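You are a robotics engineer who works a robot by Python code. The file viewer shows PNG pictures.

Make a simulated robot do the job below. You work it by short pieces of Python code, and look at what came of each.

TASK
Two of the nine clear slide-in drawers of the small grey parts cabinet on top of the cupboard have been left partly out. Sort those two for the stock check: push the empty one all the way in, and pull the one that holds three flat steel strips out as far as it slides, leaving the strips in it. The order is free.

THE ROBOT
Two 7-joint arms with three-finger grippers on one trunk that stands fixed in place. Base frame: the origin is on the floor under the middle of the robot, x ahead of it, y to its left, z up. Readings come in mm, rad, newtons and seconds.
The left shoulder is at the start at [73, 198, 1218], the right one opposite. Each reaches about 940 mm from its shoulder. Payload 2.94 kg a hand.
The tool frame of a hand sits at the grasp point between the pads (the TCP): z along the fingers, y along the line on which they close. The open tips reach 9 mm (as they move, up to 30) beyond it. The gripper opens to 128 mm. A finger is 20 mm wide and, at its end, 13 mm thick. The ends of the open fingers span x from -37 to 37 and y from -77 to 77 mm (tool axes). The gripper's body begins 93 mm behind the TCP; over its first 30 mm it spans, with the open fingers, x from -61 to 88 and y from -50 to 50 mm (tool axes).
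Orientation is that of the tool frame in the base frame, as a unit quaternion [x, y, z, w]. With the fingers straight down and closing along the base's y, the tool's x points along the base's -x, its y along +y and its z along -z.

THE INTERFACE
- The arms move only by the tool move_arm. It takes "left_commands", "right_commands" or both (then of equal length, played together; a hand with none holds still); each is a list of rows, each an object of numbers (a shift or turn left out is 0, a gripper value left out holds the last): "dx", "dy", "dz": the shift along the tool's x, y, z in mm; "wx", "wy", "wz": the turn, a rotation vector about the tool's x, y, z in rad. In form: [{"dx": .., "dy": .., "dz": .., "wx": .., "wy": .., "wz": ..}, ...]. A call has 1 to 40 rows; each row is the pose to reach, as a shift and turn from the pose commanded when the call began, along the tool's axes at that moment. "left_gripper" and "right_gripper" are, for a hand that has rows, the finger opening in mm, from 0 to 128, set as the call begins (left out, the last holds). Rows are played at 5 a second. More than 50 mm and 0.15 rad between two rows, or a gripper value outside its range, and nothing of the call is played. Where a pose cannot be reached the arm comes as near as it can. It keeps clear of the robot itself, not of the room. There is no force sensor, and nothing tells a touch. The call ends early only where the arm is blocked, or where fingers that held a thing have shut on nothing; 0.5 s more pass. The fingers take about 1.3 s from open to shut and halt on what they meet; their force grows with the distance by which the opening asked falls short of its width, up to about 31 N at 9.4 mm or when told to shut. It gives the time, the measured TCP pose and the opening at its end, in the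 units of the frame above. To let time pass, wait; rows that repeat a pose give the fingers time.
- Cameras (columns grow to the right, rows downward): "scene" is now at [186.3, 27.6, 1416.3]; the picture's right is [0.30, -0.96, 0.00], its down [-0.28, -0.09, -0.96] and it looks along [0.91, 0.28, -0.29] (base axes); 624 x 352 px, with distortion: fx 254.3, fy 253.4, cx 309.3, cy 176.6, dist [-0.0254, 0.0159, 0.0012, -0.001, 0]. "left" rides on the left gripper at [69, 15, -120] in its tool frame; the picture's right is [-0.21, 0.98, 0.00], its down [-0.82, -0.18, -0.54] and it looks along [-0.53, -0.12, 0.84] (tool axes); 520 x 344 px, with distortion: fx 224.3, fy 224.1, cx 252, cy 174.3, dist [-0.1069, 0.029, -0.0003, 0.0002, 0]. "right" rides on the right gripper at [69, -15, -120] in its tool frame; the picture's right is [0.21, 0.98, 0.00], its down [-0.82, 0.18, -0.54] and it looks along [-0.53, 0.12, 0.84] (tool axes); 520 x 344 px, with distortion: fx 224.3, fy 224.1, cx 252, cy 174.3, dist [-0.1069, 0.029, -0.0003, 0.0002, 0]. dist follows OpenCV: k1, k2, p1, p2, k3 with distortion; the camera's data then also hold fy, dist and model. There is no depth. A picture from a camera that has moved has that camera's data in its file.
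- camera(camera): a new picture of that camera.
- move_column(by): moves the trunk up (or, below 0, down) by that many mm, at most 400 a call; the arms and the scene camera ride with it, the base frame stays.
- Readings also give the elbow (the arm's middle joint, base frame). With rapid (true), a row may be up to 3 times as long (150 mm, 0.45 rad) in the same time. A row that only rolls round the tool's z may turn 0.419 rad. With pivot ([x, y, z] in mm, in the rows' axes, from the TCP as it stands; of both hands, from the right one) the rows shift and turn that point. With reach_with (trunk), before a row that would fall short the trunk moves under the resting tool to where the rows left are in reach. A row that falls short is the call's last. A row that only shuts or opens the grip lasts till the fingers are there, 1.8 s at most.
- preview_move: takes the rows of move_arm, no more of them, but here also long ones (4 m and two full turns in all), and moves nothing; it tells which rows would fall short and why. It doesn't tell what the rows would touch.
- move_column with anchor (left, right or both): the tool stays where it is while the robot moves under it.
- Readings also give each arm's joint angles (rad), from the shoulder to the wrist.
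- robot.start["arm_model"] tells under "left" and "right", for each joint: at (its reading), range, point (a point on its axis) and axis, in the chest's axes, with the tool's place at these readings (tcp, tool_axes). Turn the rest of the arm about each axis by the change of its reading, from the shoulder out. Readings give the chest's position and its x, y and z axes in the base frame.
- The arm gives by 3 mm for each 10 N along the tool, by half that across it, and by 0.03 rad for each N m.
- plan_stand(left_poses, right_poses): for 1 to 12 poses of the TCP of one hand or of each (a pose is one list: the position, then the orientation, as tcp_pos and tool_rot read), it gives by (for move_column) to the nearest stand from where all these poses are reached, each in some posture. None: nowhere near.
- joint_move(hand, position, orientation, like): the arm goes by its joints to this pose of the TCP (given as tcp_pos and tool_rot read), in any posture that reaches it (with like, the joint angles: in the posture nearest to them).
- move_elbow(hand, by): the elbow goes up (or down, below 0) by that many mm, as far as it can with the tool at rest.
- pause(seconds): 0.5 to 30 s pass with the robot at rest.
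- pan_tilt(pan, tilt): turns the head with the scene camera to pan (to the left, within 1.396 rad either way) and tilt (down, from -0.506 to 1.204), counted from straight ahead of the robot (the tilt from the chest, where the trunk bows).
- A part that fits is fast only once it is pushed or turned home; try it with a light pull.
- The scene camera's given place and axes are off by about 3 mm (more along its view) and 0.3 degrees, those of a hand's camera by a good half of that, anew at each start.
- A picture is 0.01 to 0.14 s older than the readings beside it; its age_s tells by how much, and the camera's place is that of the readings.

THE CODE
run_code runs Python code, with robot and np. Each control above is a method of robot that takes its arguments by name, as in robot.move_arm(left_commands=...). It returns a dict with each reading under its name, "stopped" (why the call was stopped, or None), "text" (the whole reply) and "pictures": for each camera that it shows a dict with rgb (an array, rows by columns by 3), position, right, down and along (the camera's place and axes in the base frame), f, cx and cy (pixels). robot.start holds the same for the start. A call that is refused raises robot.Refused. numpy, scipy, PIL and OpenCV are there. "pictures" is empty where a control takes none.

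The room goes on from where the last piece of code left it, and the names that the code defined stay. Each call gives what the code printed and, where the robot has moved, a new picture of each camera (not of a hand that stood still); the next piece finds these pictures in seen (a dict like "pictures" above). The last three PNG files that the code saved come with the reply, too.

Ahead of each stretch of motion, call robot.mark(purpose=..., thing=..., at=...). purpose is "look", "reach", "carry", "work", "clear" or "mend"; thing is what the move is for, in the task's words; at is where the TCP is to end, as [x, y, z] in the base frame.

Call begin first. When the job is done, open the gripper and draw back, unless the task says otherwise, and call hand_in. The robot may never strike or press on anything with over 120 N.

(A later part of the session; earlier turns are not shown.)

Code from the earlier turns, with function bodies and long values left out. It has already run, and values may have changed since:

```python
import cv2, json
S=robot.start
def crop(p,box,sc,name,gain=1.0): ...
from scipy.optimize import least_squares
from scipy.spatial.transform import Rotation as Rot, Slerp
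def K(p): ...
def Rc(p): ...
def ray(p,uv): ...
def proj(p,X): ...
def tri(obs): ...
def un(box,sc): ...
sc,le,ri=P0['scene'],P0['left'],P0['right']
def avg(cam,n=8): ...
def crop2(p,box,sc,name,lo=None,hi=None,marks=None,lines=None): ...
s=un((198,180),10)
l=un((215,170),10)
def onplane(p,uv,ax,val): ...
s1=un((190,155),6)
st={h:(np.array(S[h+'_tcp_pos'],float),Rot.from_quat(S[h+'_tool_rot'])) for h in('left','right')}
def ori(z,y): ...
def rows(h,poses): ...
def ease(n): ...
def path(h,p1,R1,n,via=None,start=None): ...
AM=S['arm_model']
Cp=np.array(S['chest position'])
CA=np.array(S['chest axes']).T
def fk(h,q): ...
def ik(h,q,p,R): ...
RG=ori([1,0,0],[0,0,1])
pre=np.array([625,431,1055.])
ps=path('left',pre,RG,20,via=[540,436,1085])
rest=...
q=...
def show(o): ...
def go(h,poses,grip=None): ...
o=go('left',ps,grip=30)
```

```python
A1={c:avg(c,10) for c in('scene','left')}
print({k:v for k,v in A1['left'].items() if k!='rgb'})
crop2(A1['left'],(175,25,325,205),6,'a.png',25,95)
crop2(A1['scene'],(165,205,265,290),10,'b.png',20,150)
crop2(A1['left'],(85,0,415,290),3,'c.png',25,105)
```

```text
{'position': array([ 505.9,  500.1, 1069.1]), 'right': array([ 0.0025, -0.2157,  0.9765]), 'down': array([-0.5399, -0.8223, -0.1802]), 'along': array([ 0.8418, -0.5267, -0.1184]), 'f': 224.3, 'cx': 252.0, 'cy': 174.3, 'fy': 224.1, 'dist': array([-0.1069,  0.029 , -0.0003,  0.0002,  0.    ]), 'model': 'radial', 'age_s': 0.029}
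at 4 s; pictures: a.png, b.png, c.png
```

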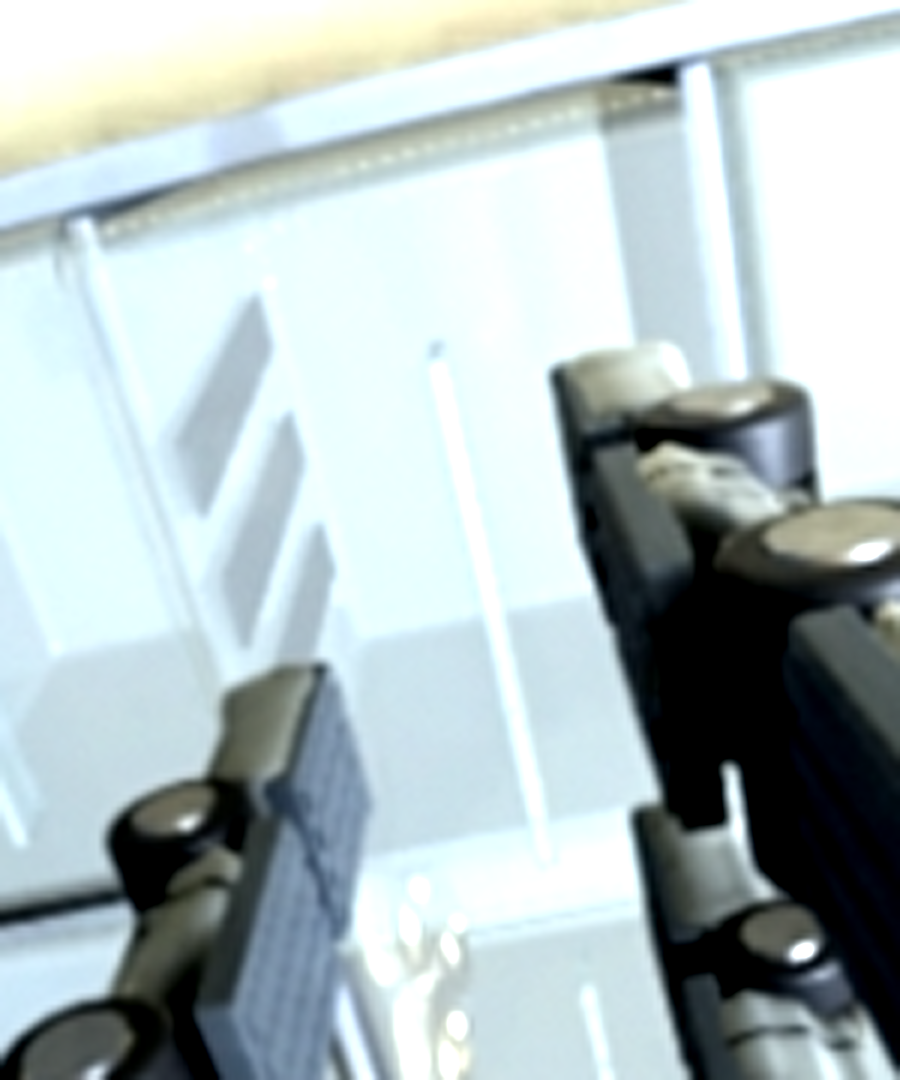

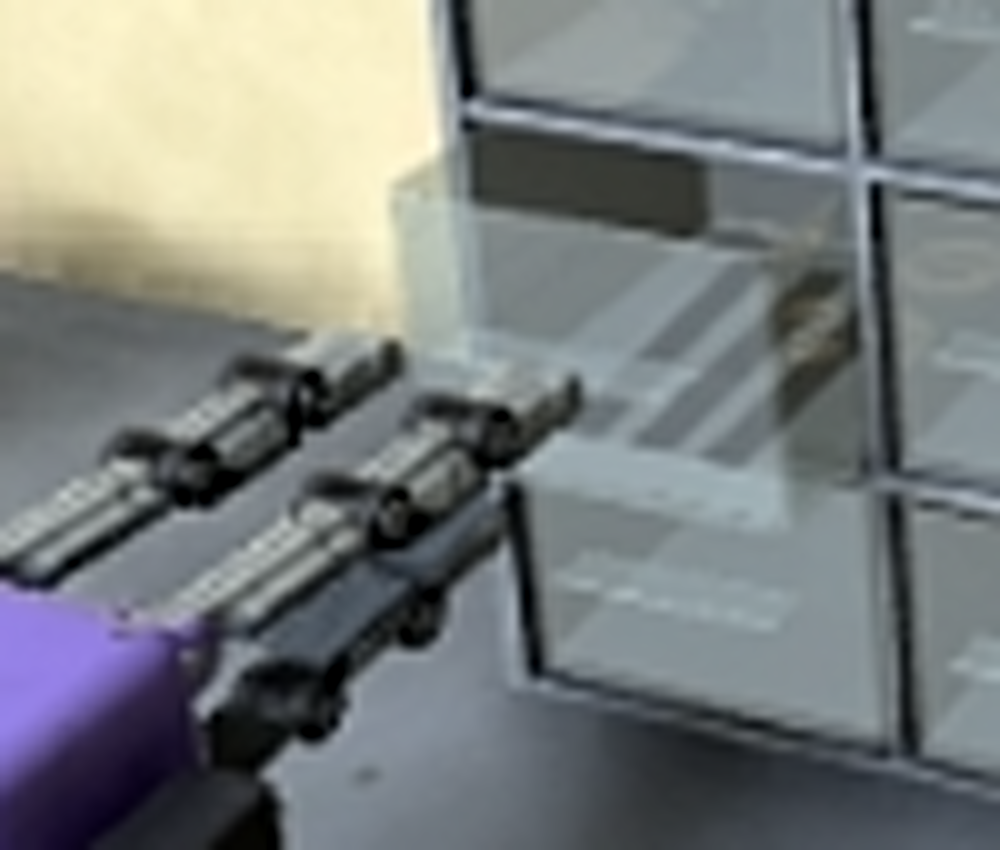

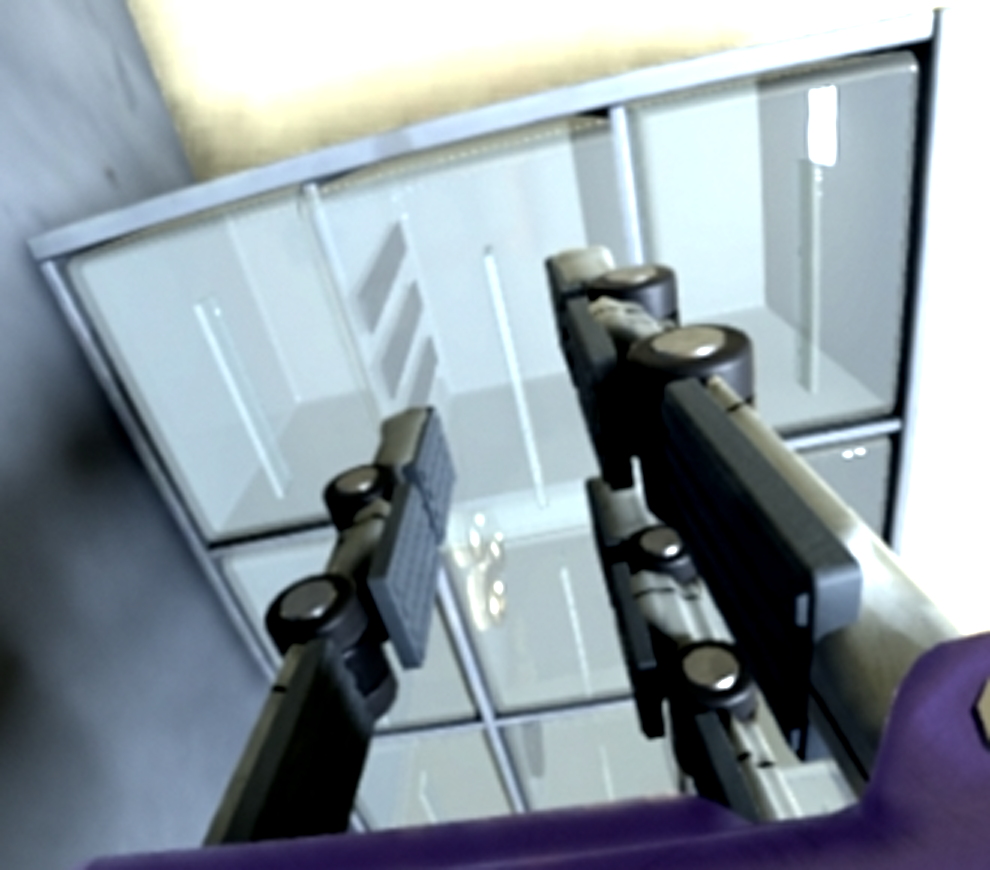

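```python
L1=A1['left'];a=un((175,25),6);c=un((85,0),3);b=un((165,205),10);S1=A1['scene']
pts={'D beadL':[(sc,s(95,605)),(le,l(695,318)),(L1,a(438,368))],
'D beadR':[(sc,s(335,648)),(le,l(310,380)),(L1,a(545,862))],
'D rootL':[(le,l(703,362)),(L1,a(435,342))],
'c1r1':[(sc,s(538,422)),(le,l(228,768))],
'c2r2':[(sc,s1(641,641)),(L1,c(352,735))],
'c2r1':[(le,un((110,160),5)(326,472)),(L1,c(488,722))],
'c1t':[(sc,s(522,88)),(L1,c(903,424))],
'TL':[(sc,s(80,35)),(L1,c(940,8))],
'BL':[(sc,s(190,935)),(le,l(775,65)),(L1,c(27,243))],
'Lr1':[(sc,s(130,360)),(le,l(903,660)),(L1,c(618,106))],
'TLbeadR':[(sc,s(395,245)),(le,l(350,937)),(L1,c(813,393))],
'BLbeadR':[(sc,s(450,876)),(le,l(360,224)),(L1,c(281,497))],
'BLbeadL':[(sc,s(225,830)),(le,l(668,172)),(L1,c(197,303))],
}
for k,o in pts.items():
    X,e=tri(o);print(k,X.round(1),e)
# finger tips, by their known sideways places
print('thumb tip near',onplane(L1,a(328,665),1,432+10),'far',onplane(L1,a(372,803),1,432-10))
print('thumb by z',onplane(L1,a(328,665),2,1054.7-15.2),onplane(L1,a(372,803),2,1054.7-15.2))
print('near finger',onplane(L1,a(552,368),1,432+37),'far finger',onplane(L1,a(633,808),1,432-17))
print('scene tips',onplane(S1,b(402,362),2,1070),onplane(S1,b(582,398),2,1070))
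def box(x,y0,y1,z0,z1): 
    P=[[x,y0,z0],[x,y1,z0],[x,y1,z1],[x,y0,z1]];return [(P[i],P[(i+1)%4]) for i in range(4)]
crop2(L1,(175,25,325,205),6,'a.png',60,115,lines=box(701,373,490,1004,1092),marks=[[683,468.5,1055],[683,394,1055],[701,468.5,1055],[701,394,1055]])
crop2(L1,(175,25,325,205),6,'b.png',60,115)
```

```text
D beadL [ 681.4  468.1 1057.4] [array([ 0.1, -0.6]), array([-0.2, -0.5]), array([-1. ,  0.3])]
D beadR [ 681.5  394.  1057.2] [array([-0. , -0.4]), array([-0.2, -0.3]), array([-0.7,  0.2])]
D rootL [ 693.8  468.7 1057.7] [array([0.3, 0. ]), array([0. , 0.7])]
c1r1 [ 741.   364.9 1097.2] [array([ 0.1, -0.2]), array([ 0. , -0.3])]
c2r2 [754.9 244.4 952.6] [array([-1. , 10.1]), array([ 14.1, -10.4])]
c2r1 [852.2 135.5 982.5] [array([-4.5, -4.8]), array([ 2.4, -8.2])]
c1t [ 739.8  363.8 1196.7] [array([-0.7, -0.8]), array([-2. ,  1.6])]
TL [ 737.8  500.4 1197.6] [array([-0.7, -0.4]), array([-2.1,  2.4])]
BL [737.6 500.3 901.5] [array([-0.2, -0.1]), array([0. , 0.4]), array([-0.9,  0.9])]
Lr1 [ 734.9  493.8 1101.3] [array([-0.4, -0.5]), array([-0.5, -0. ]), array([-1.3,  0.5])]
TLbeadR [ 721.8  393.7 1154.3] [array([-0.5, -0.3]), array([-0.1,  0.3]), array([-1.2,  1. ])]
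BLbeadR [722.1 394.  958.3] [array([-0.2, -0.3]), array([-0.2,  0.4]), array([-1.2,  0.6])]
BLbeadL [721.5 468.5 958.9] [array([-0.1, -0.5]), array([0.1, 0.1]), array([-1.3,  1.2])]
thumb tip near [ 656.28021634  442.         1039.11986804] far [ 657.4245781   422.         1039.33418633]
thumb by z [ 654.37347604  442.73667677 1039.5       ] [ 656.58049412  422.43506446 1039.5       ]
near finger [ 661.7368918   469.         1071.80108416] far finger [ 655.87793839  415.         1071.86365064]
scene tips [ 656.59596991  454.09870278 1070.        ] [ 655.85780615  399.59073587 1070.        ]
at 4 s; pictures: a.png, b.png
```

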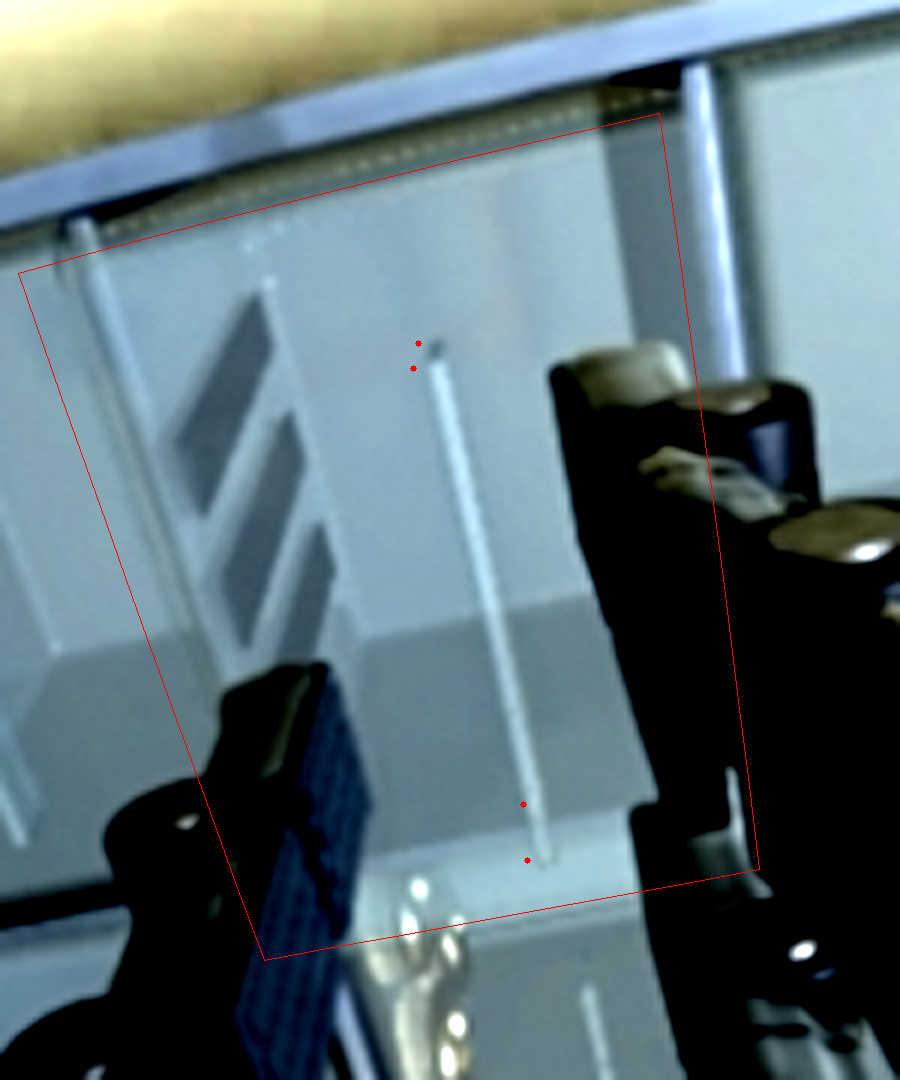

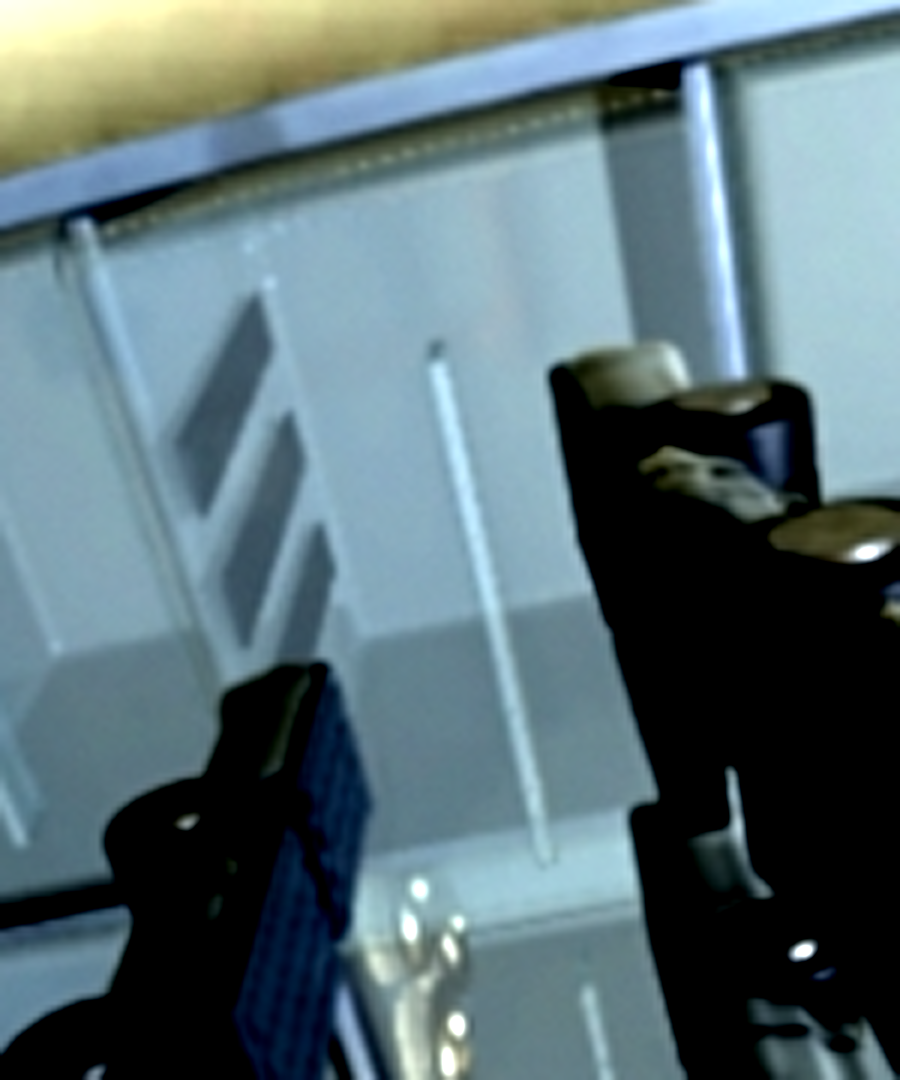

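```python
g=np.array([665.5,430.3,1057.5])
robot.mark(purpose='reach',thing='tab of the drawer that holds three flat steel strips',at=g.tolist())
o=go('left',path('left',g,RG,5))
o=go('left',[(g,RG)],grip=1)
A2={c:avg(c,8) for c in('scene','left')}
crop2(A2['left'],(165,20,335,220),5,'a.png',25,115)
crop2(A2['scene'],(165,205,265,290),10,'b.png',20,150)
```

```text
{'stopped': None, 'time': 5.9, 'left_tcp_pos': [667.2, 431.6, 1057.7], 'left_tool_rot': [0.5, 0.501, 0.5, 0.499], 'left_grip_width': 30.5, 'left_joint angles': [0.298, 1.1, 0.093, 1.911, -0.262, -0.354, -0.243], 'left_elbow': [104.6, 517.6, 1042.7], "left joints allow a turn about the tool's z of": [3.84, -5.934], 'chest position': [46.7, 1.1, 1229.3]}
{'stopped': None, 'time': 7.1, 'left_tcp_pos': [666.4, 431.0, 1055.7], 'left_tool_rot': [0.501, 0.501, 0.499, 0.498], 'left_grip_width': 3.5, 'left_joint angles': [0.297, 1.103, 0.091, 1.913, -0.258, -0.358, -0.243], 'left_elbow': [101.6, 519.6, 1045.2], "left joints allow a turn about the tool's z of": [3.84, -5.934], 'chest position': [47.1, 1.3, 1229.2]}
at 7 s; pictures: scene, left, a.png, b.png
```

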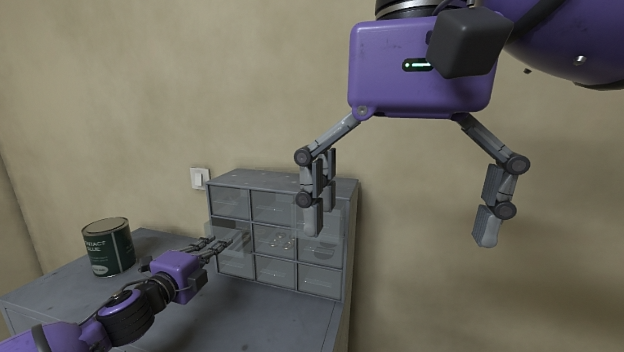

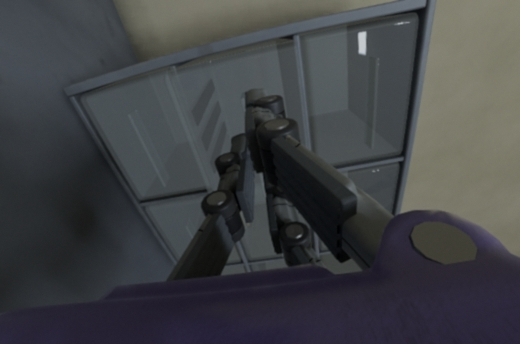

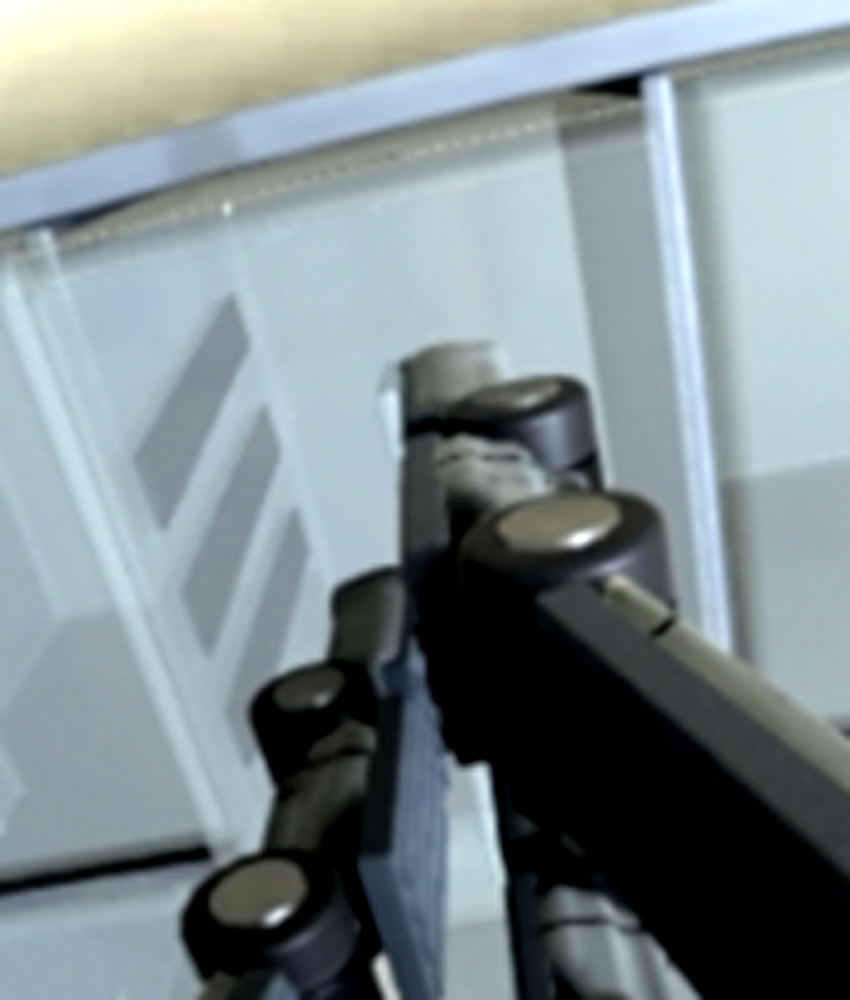

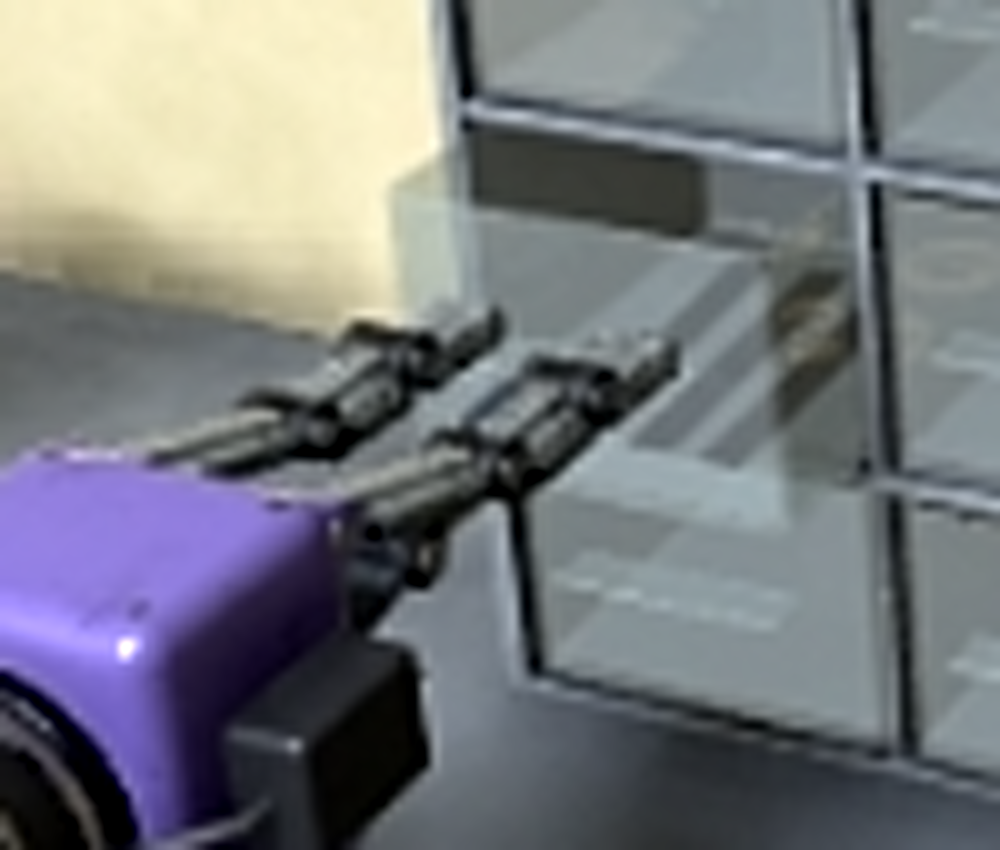

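```python
p=np.array([615.5,430.0,1056.0])
robot.mark(purpose='work',thing='drawer that holds three flat steel strips',at=p.tolist())
o=go('left',path('left',p,RG,8))
A3={c:avg(c,8) for c in('scene','left')}
crop2(A3['left'],(165,20,335,220),5,'a.png',25,115)
crop2(A3['scene'],(165,205,265,290),10,'b.png',20,150)
```

```text
{'stopped': None, 'time': 9.0, 'left_tcp_pos': [616.3, 431.9, 1055.6], 'left_tool_rot': [0.501, 0.501, 0.499, 0.498], 'left_grip_width': 2.9, 'left_joint angles': [0.122, 1.072, 0.209, 2.042, -0.279, -0.36, -0.237], 'left_elbow': [52.6, 518.2, 1046.5], "left joints allow a turn about the tool's z of": [3.84, -5.934], 'chest position': [47.2, 1.2, 1229.3]}
at 9 s; pictures: scene, left, a.png, b.png
```

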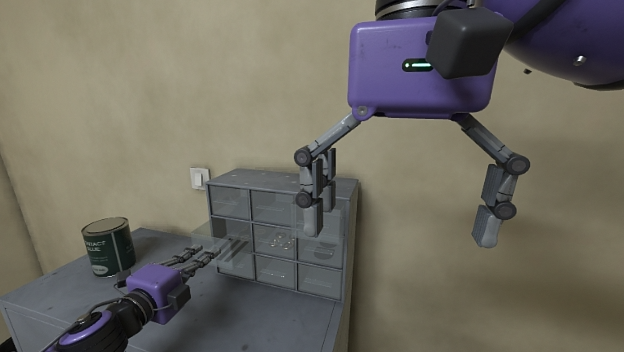

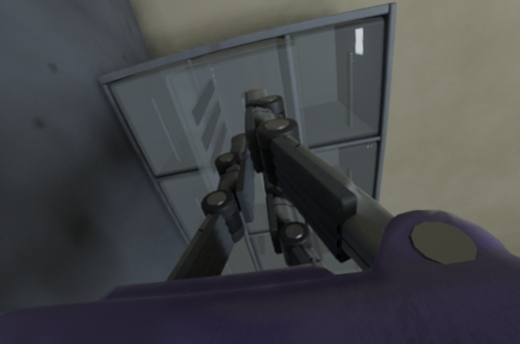

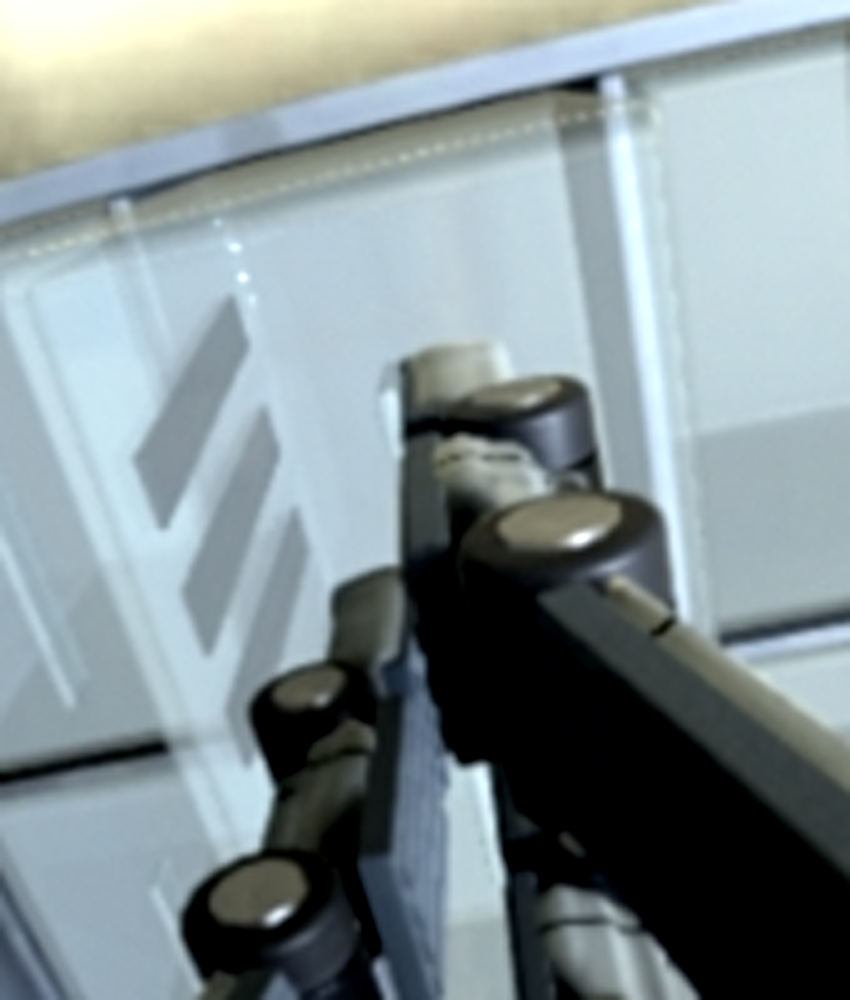

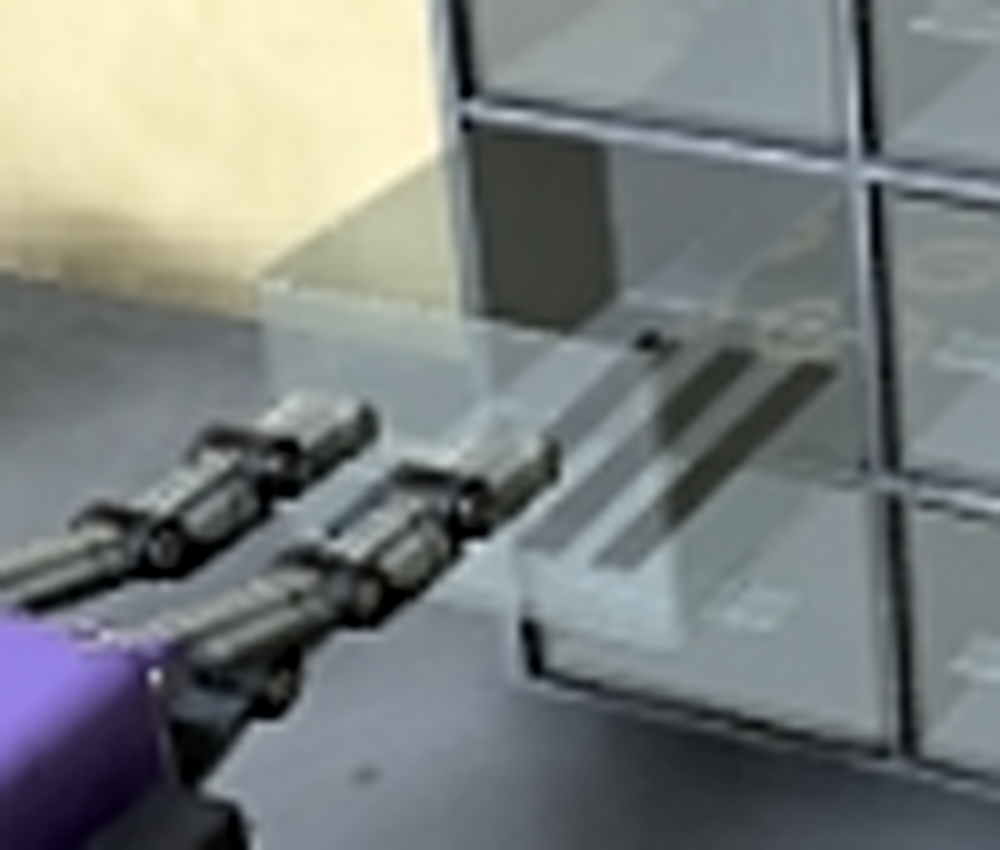

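```python
S3=A3['scene']
print('back corner',onplane(S3,b(615,305),1,488),onplane(S3,b(615,305),2,1007), 'before',onplane(S3,b(707,237),1,488))
a2=un((165,20),5)
print('front top-left',tri([(S3,b(260,280)),(A3['left'],a2(657,100))]))
print('front top-right',onplane(S3,b(652,360),1,373),'bot right',onplane(S3,b(688,648),1,373))
print('back corner hand cam',tri([(S3,b(615,305)),(A3['left'],a2(228,228))]))
def shift(pa,pb,box):
    x0,y0,x1,y1=box
    A=pa['rgb'].astype(np.float32).mean(2)[y0:y1,x0:x1];B=pb['rgb'].astype(np.float32).mean(2)[y0:y1,x0:x1]
    w=np.eye(2,3,dtype=np.float32)
    cc,w=cv2.findTransformECC(np.ascontiguousarray(A),np.ascontiguousarray(B),w,cv2.MOTION_TRANSLATION,(3,100,1e-6),None,1)
    return w[:,2].round(2),round(cc,3)
print('cabinet',shift(A2['scene'],S3,(205,165,290,215)),'strips',shift(A2['left'],A3['left'],(190,98,212,130)))
```

```text
back corner [ 788.68130083  488.         1008.45937714] [ 790.83554243  489.64785453 1007.        ] before [ 840.01975893  488.         1005.97804316]
front top-left (array([ 649.94163157,  491.38347039, 1093.8808404 ]), [array([-1., -1.]), array([-4.1,  5. ])])
front top-right [ 650.01217163  373.         1088.85881083] bot right [ 652.28896304  373.         1004.54534895]
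back corner hand cam (array([ 780.02581312,  481.67171336, 1015.17965266]), [array([-0.1, -0.3]), array([-0.5,  0.5])])
cabinet (array([-0.06,  0.  ], dtype=float32), 0.996) strips (array([ 0.46, -0.49], dtype=float32), 0.736)
at 9 s; pictures: none, as the robot has not moved
```

```python
p=np.array([593.5,429.7,1056.0])
robot.mark(purpose='work',thing='drawer that holds three flat steel strips',at=p.tolist())
o=go('left',path('left',p,RG,5))
A4={c:avg(c,8) for c in('scene','left')}
crop2(A4['left'],(165,20,335,220),5,'a.png',25,115)
crop2(A4['scene'],(165,205,265,290),10,'b.png',20,150)
print('cabinet',shift(A2['scene'],A4['scene'],(205,165,290,215)))
```

```text
{'stopped': None, 'time': 10.4, 'left_tcp_pos': [592.5, 431.5, 1057.0], 'left_tool_rot': [0.5, 0.501, 0.5, 0.499], 'left_grip_width': 3.2, 'left_joint angles': [0.045, 1.049, 0.26, 2.096, -0.288, -0.354, -0.237], 'left_elbow': [26.5, 518.0, 1047.9], "left joints allow a turn about the tool's z of": [4.014, -5.934], 'chest position': [47.1, 1.4, 1229.3]}
cabinet (array([0.03, 0.01], dtype=float32), 0.998)
at 10 s; pictures: scene, left, a.png, b.png
```

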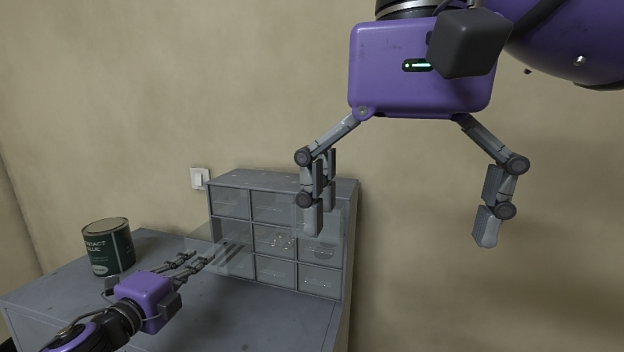

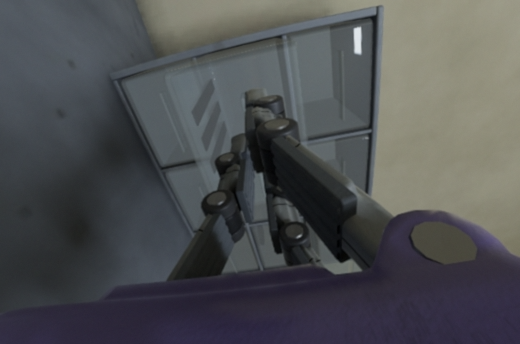

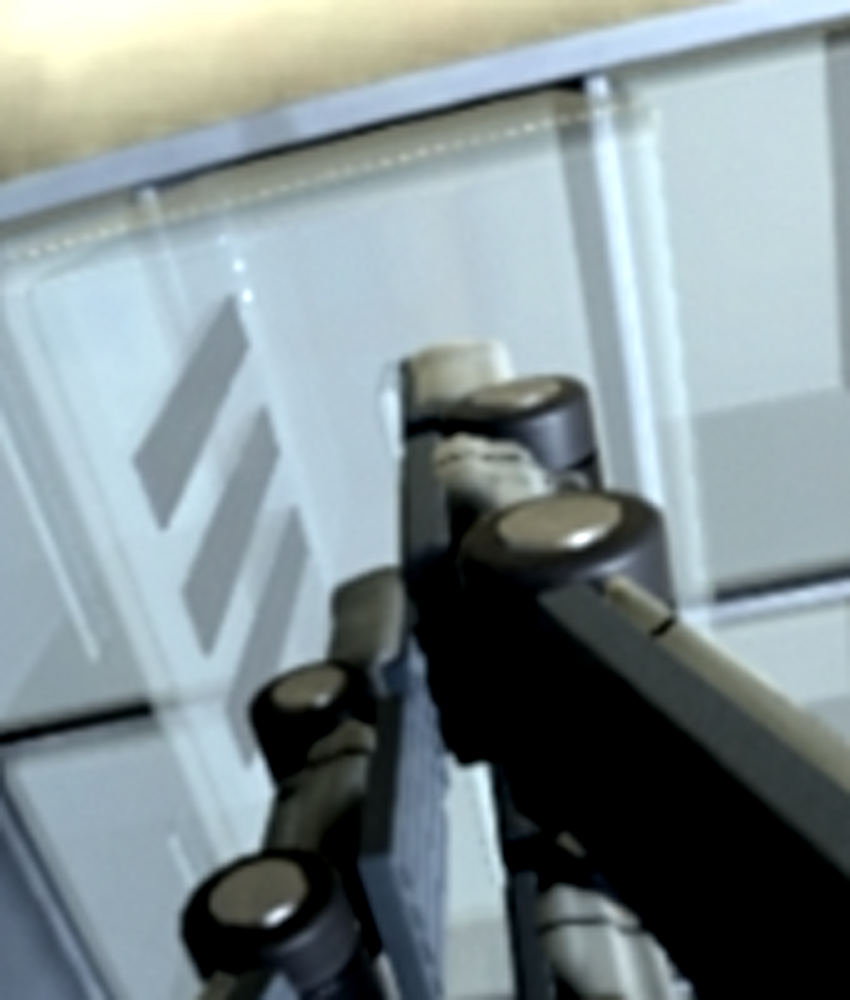

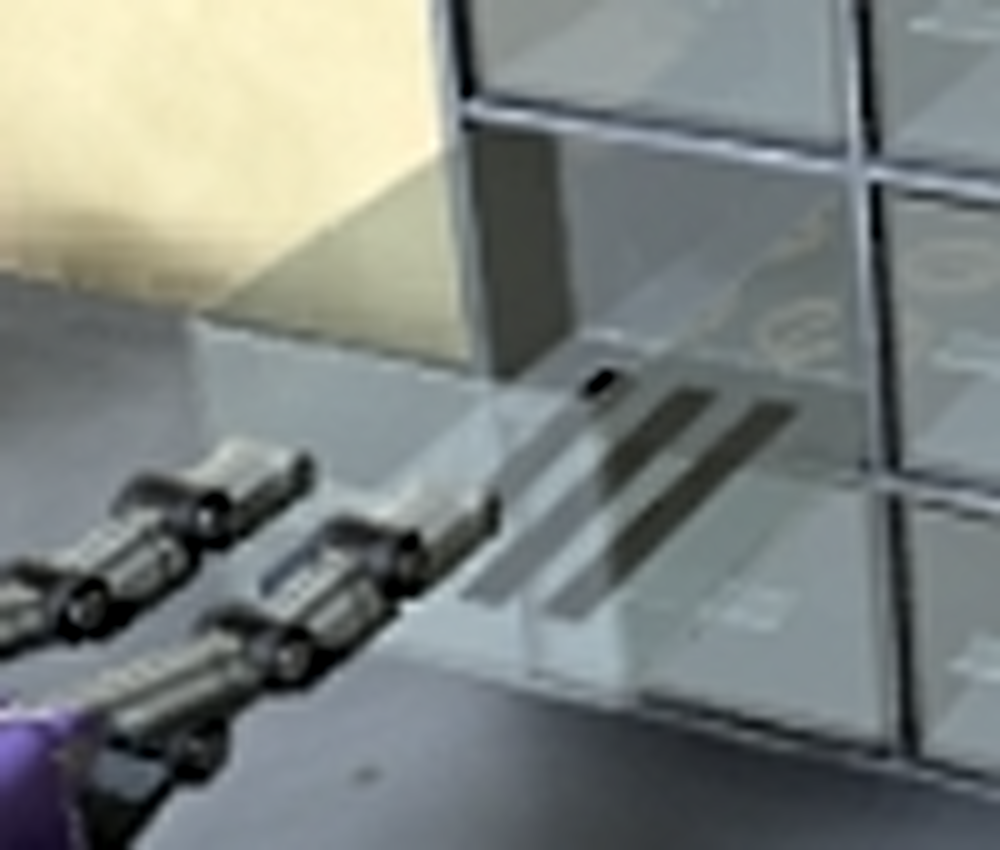

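```python
p=np.array([580.5,429.7,1056.0])
robot.mark(purpose='work',thing='drawer that holds three flat steel strips',at=p.tolist())
o=go('left',path('left',p,RG,4))
A5={c:avg(c,8) for c in('scene','left')}
crop2(A5['left'],(165,20,335,220),5,'a.png',25,115)
crop2(A5['scene'],(165,205,265,290),10,'b.png',20,150)
print('cabinet',shift(A2['scene'],A5['scene'],(205,165,290,215)))
```

```text
{'stopped': None, 'time': 11.5, 'left_tcp_pos': [581.7, 430.4, 1054.5], 'left_tool_rot': [0.5, 0.501, 0.5, 0.499], 'left_grip_width': 3.2, 'left_joint angles': [0.007, 1.037, 0.284, 2.122, -0.293, -0.351, -0.239], 'left_elbow': [18.9, 516.4, 1047.5], "left joints allow a turn about the tool's z of": [4.014, -5.934], 'chest position': [48.3, 0.4, 1228.9]}
cabinet (array([ 0.11, -0.05], dtype=float32), 0.992)
at 12 s; pictures: scene, left, a.png, b.png
```

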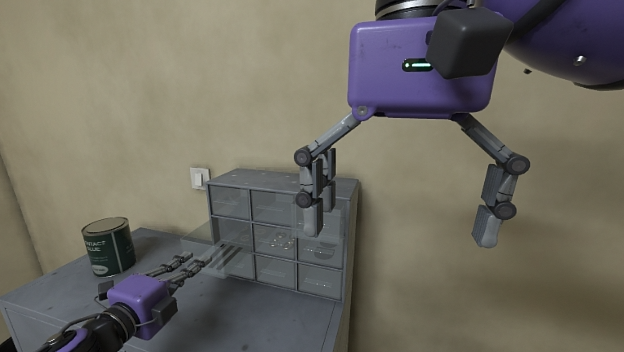

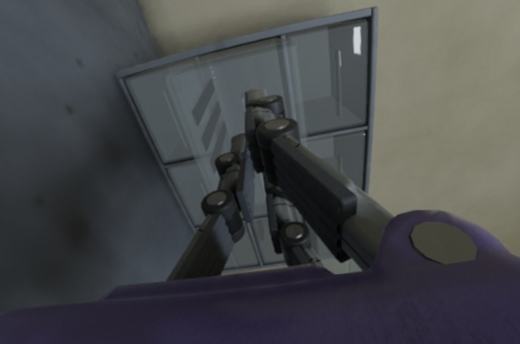

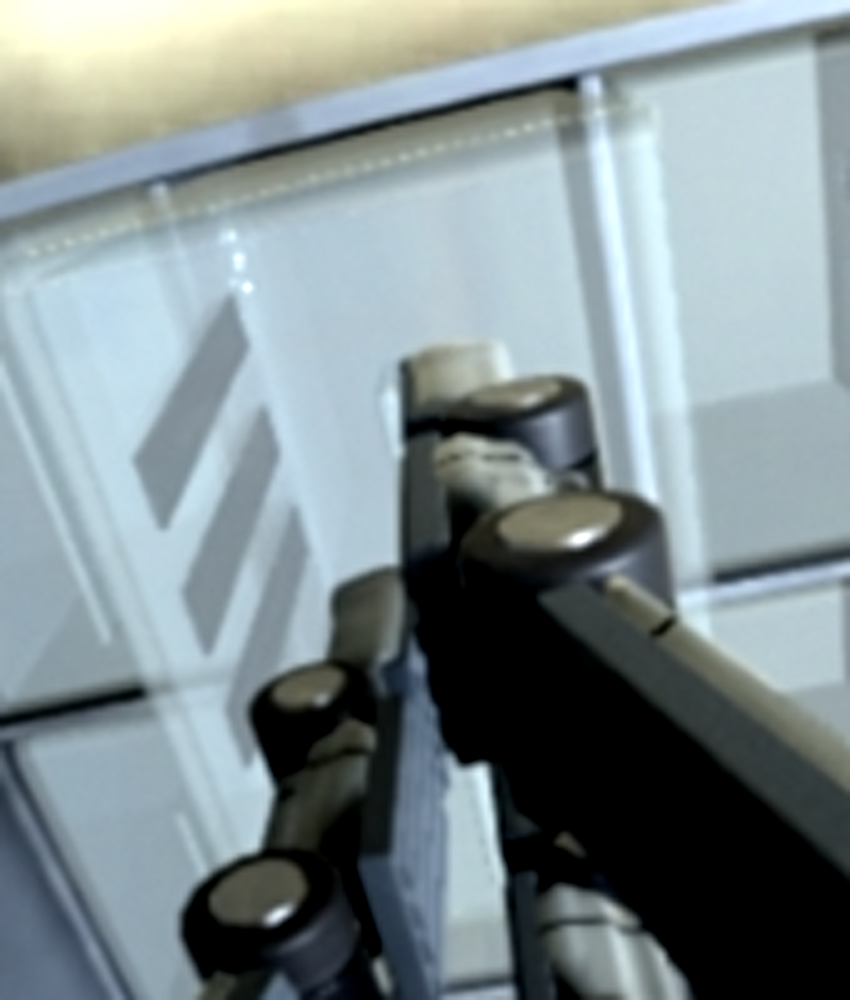

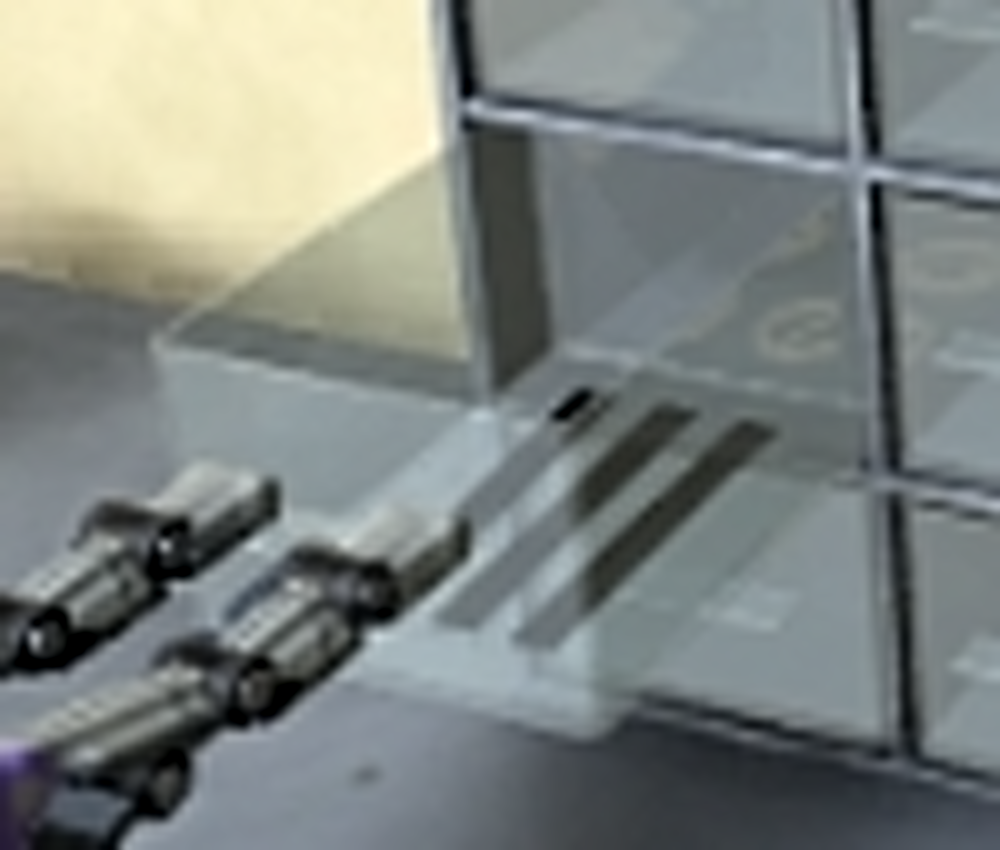

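```python
def gray(p): return cv2.GaussianBlur(p['rgb'].astype(np.float32).mean(2),(0,0),0.8)
from scipy.ndimage import map_coordinates
# points on the cabinet's outer frame (plane x=738), compared between two hand pictures
fr=[]
for z in np.linspace(902,1198,150):
    for d in np.linspace(-4,4,9): fr.append([738,500+d,z])
for y in np.linspace(330,500,90):
    for d in np.linspace(-4,4,9): fr+= [[738,y,1200+d],[738,y,903+d]]
fr=np.array(fr)
def camshift(pa,pb):
    ua=proj(pa,fr);ga=map_coordinates(gray(pa),ua.T[::-1],order=1,mode='nearest');G=gray(pb)
    def f(x):
        q=dict(pa);q['position']=pa['position']+x[:3]
        return map_coordinates(G,proj(q,fr).T[::-1],order=3,mode='nearest')*x[3]-ga
    r_=least_squares(f,np.r_[pb['position'][0]-pa['position'][0],0,0,1.],diff_step=None,loss='soft_l1',x_scale=[1,1,1,.01])
    return r_.x.round(2),np.std(r_.fun).round(2)
print(camshift(A3['left'],A4['left']),camshift(A4['left'],A5['left']))
for A in(A3,A4,A5): print('strips vs A3',shift(A3['left'],A['left'],(195,88,226,132)), A['scene']['position'],A['left']['position'])
print('back',onplane(S3,b(553,348),1,488),'front',onplane(S3,b(153,345),1,490))
```

```text
(array([-23.57,  -0.07,   0.05,   1.02]), np.float64(2.05)) (array([-1.118e+01, -0.000e+00,  1.000e-02,  1.010e+00]), np.float64(1.45))
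strips vs A3 (array([-0.,  0.], dtype=float32), 1.0) [ 186.8   27.6 1416.2] [ 496.4  500.9 1072.1]
strips vs A3 (array([ 0.05, -0.12], dtype=float32), 0.961) [ 186.7   27.9 1416.2] [ 473.3  499.3 1071. ]
strips vs A3 (array([ 0.14, -0.07], dtype=float32), 0.94) [ 187.1   28.2 1416.2] [ 461.7  499.6 1070.5]
back [ 757.33874357  488.         1010.8706712 ] front [ 615.21725342  490.         1091.9064089 ]
at 12 s; pictures: none, as the robot has not moved
```

```python
p=np.array([572.5,429.7,1056.0])
robot.mark(purpose='work',thing='drawer that holds three flat steel strips',at=p.tolist())
o=go('left',path('left',p,RG,3))
A6={c:avg(c,8) for c in('scene','left')}
crop2(A6['left'],(165,20,335,220),5,'a.png',25,115)
crop2(A6['scene'],(165,205,265,290),10,'b.png',20,150)
print('cabinet',shift(A2['scene'],A6['scene'],(205,165,290,215)))
print(camshift(A5['left'],A6['left']),shift(A5['left'],A6['left'],(195,88,226,132)),A6['left']['position'])
```

```text
{'stopped': None, 'time': 12.4, 'left_tcp_pos': [581.7, 430.3, 1054.5], 'left_tool_rot': [0.5, 0.501, 0.5, 0.499], 'left_grip_width': 2.9, 'left_joint angles': [0.0, 1.033, 0.29, 2.128, -0.293, -0.349, -0.239], 'left_elbow': [17.3, 516.9, 1045.0], "left joints allow a turn about the tool's z of": [4.538, -5.934], 'chest position': [51.3, 1.4, 1230.0]}
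cabinet (array([-0.52, -0.33], dtype=float32), 0.91)
(array([-0.07,  0.03, -0.01,  0.99]), np.float64(0.61)) (array([-0.03,  0.07], dtype=float32), 0.996) [ 461.6  499.5 1070.5]
at 12 s; pictures: scene, a.png, b.png
```

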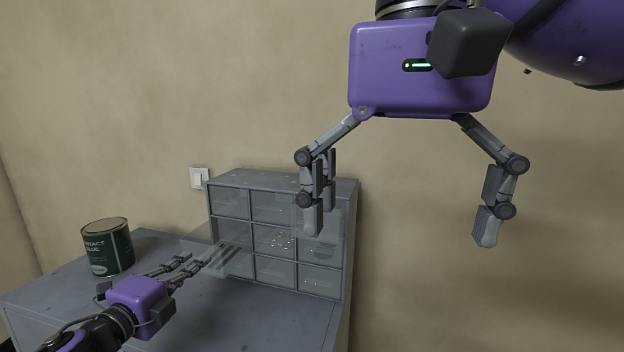

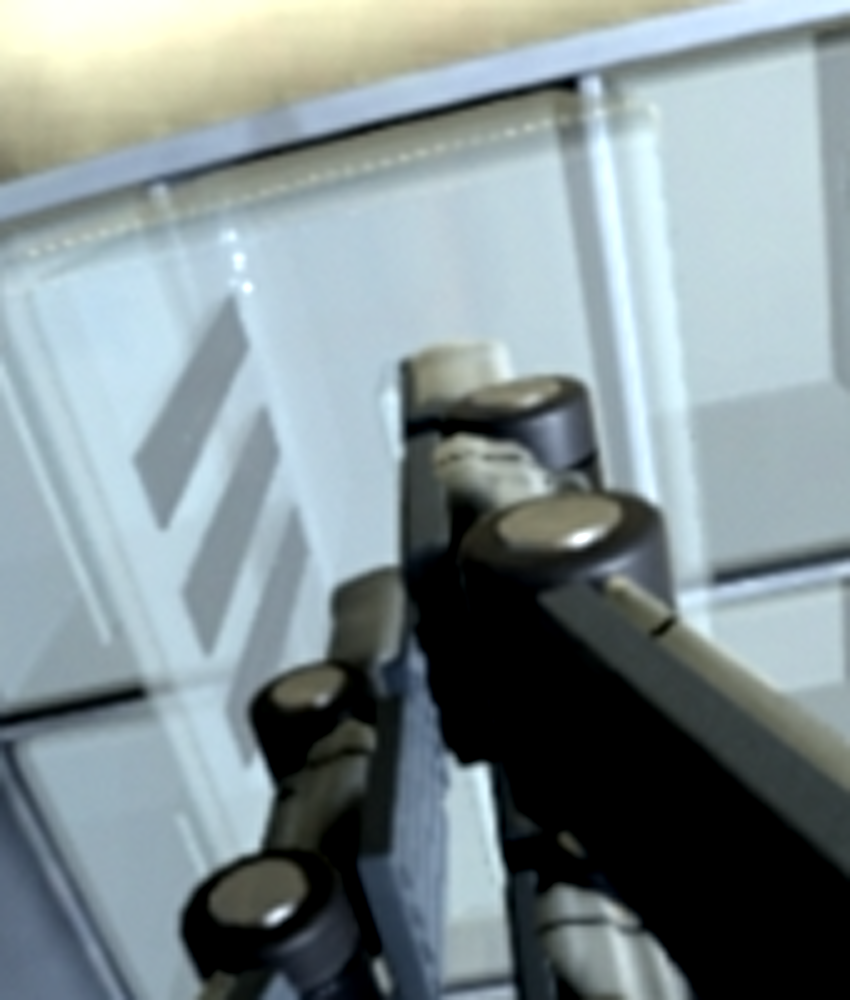

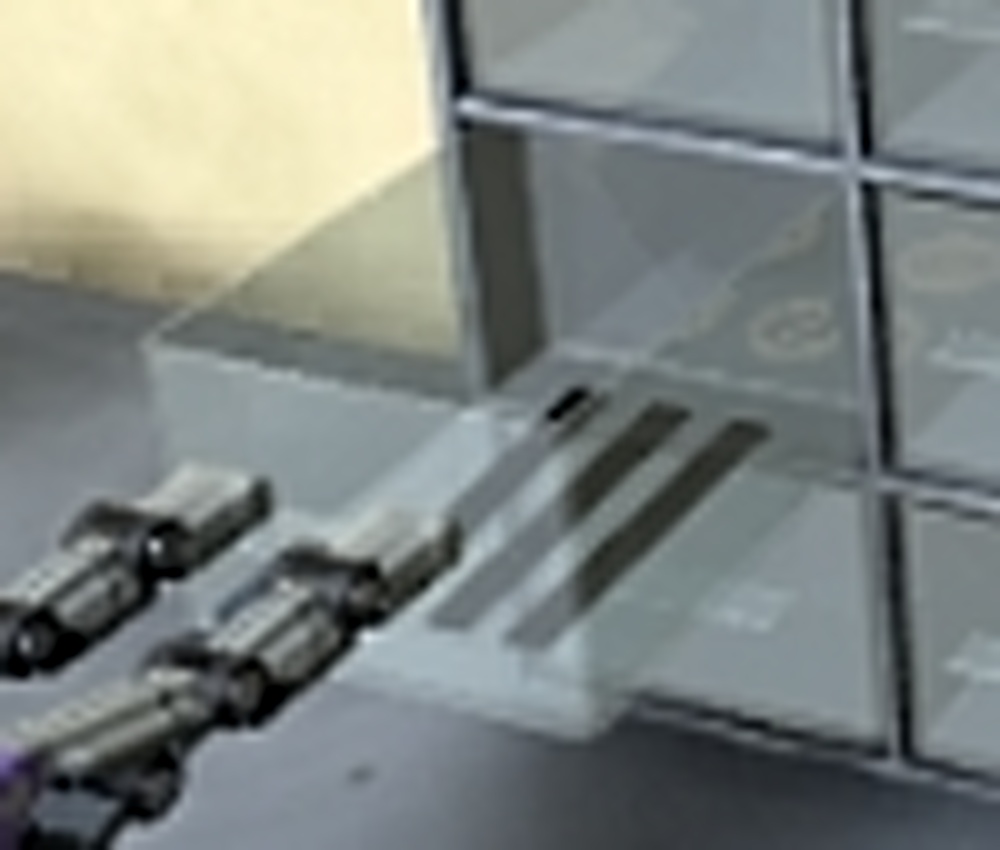

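```python
back=np.array([545,429.7,1056.0])
robot.mark(purpose='clear',thing='drawer that holds three flat steel strips',at=back.tolist())
o=go('left',path('left',[578,429.7,1056.0],RG,2),grip=22)
assert o['left_grip_width']>10
o=go('left',path('left',back,RG,4))
A7={c:avg(c,8) for c in('scene','left')}
crop2(A7['scene'],(165,205,265,290),10,'b.png',20,150)
print('cabinet',shift(A2['scene'],A7['scene'],(205,165,290,215)),'drawer',shift(A5['scene'],A7['scene'],(215,243,245,272)))
```

```text
{'stopped': None, 'time': 13.9, 'left_tcp_pos': [579.0, 429.3, 1055.5], 'left_tool_rot': [0.499, 0.499, 0.503, 0.5], 'left_grip_width': 22.2, 'left_joint angles': [0.005, 1.019, 0.288, 2.126, -0.305, -0.342, -0.243], 'left_elbow': [13.2, 514.1, 1041.1], "left joints allow a turn about the tool's z of": [4.014, -5.934], 'chest position': [48.0, -0.3, 1229.6]}
{'stopped': None, 'time': 15.1, 'left_tcp_pos': [546.3, 430.8, 1055.7], 'left_tool_rot': [0.499, 0.5, 0.502, 0.5], 'left_grip_width': 22.2, 'left_joint angles': [-0.103, 0.976, 0.353, 2.197, -0.318, -0.321, -0.246], 'left_elbow': [-22.0, 507.1, 1045.2], "left joints allow a turn about the tool's z of": [4.014, -5.934], 'chest position': [47.9, -0.3, 1229.6]}
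cabinet (array([0.08, 0.13], dtype=float32), 0.989) drawer (array([-0.03,  0.06], dtype=float32), 0.992)
at 15 s; pictures: scene, right, left, b.png
```

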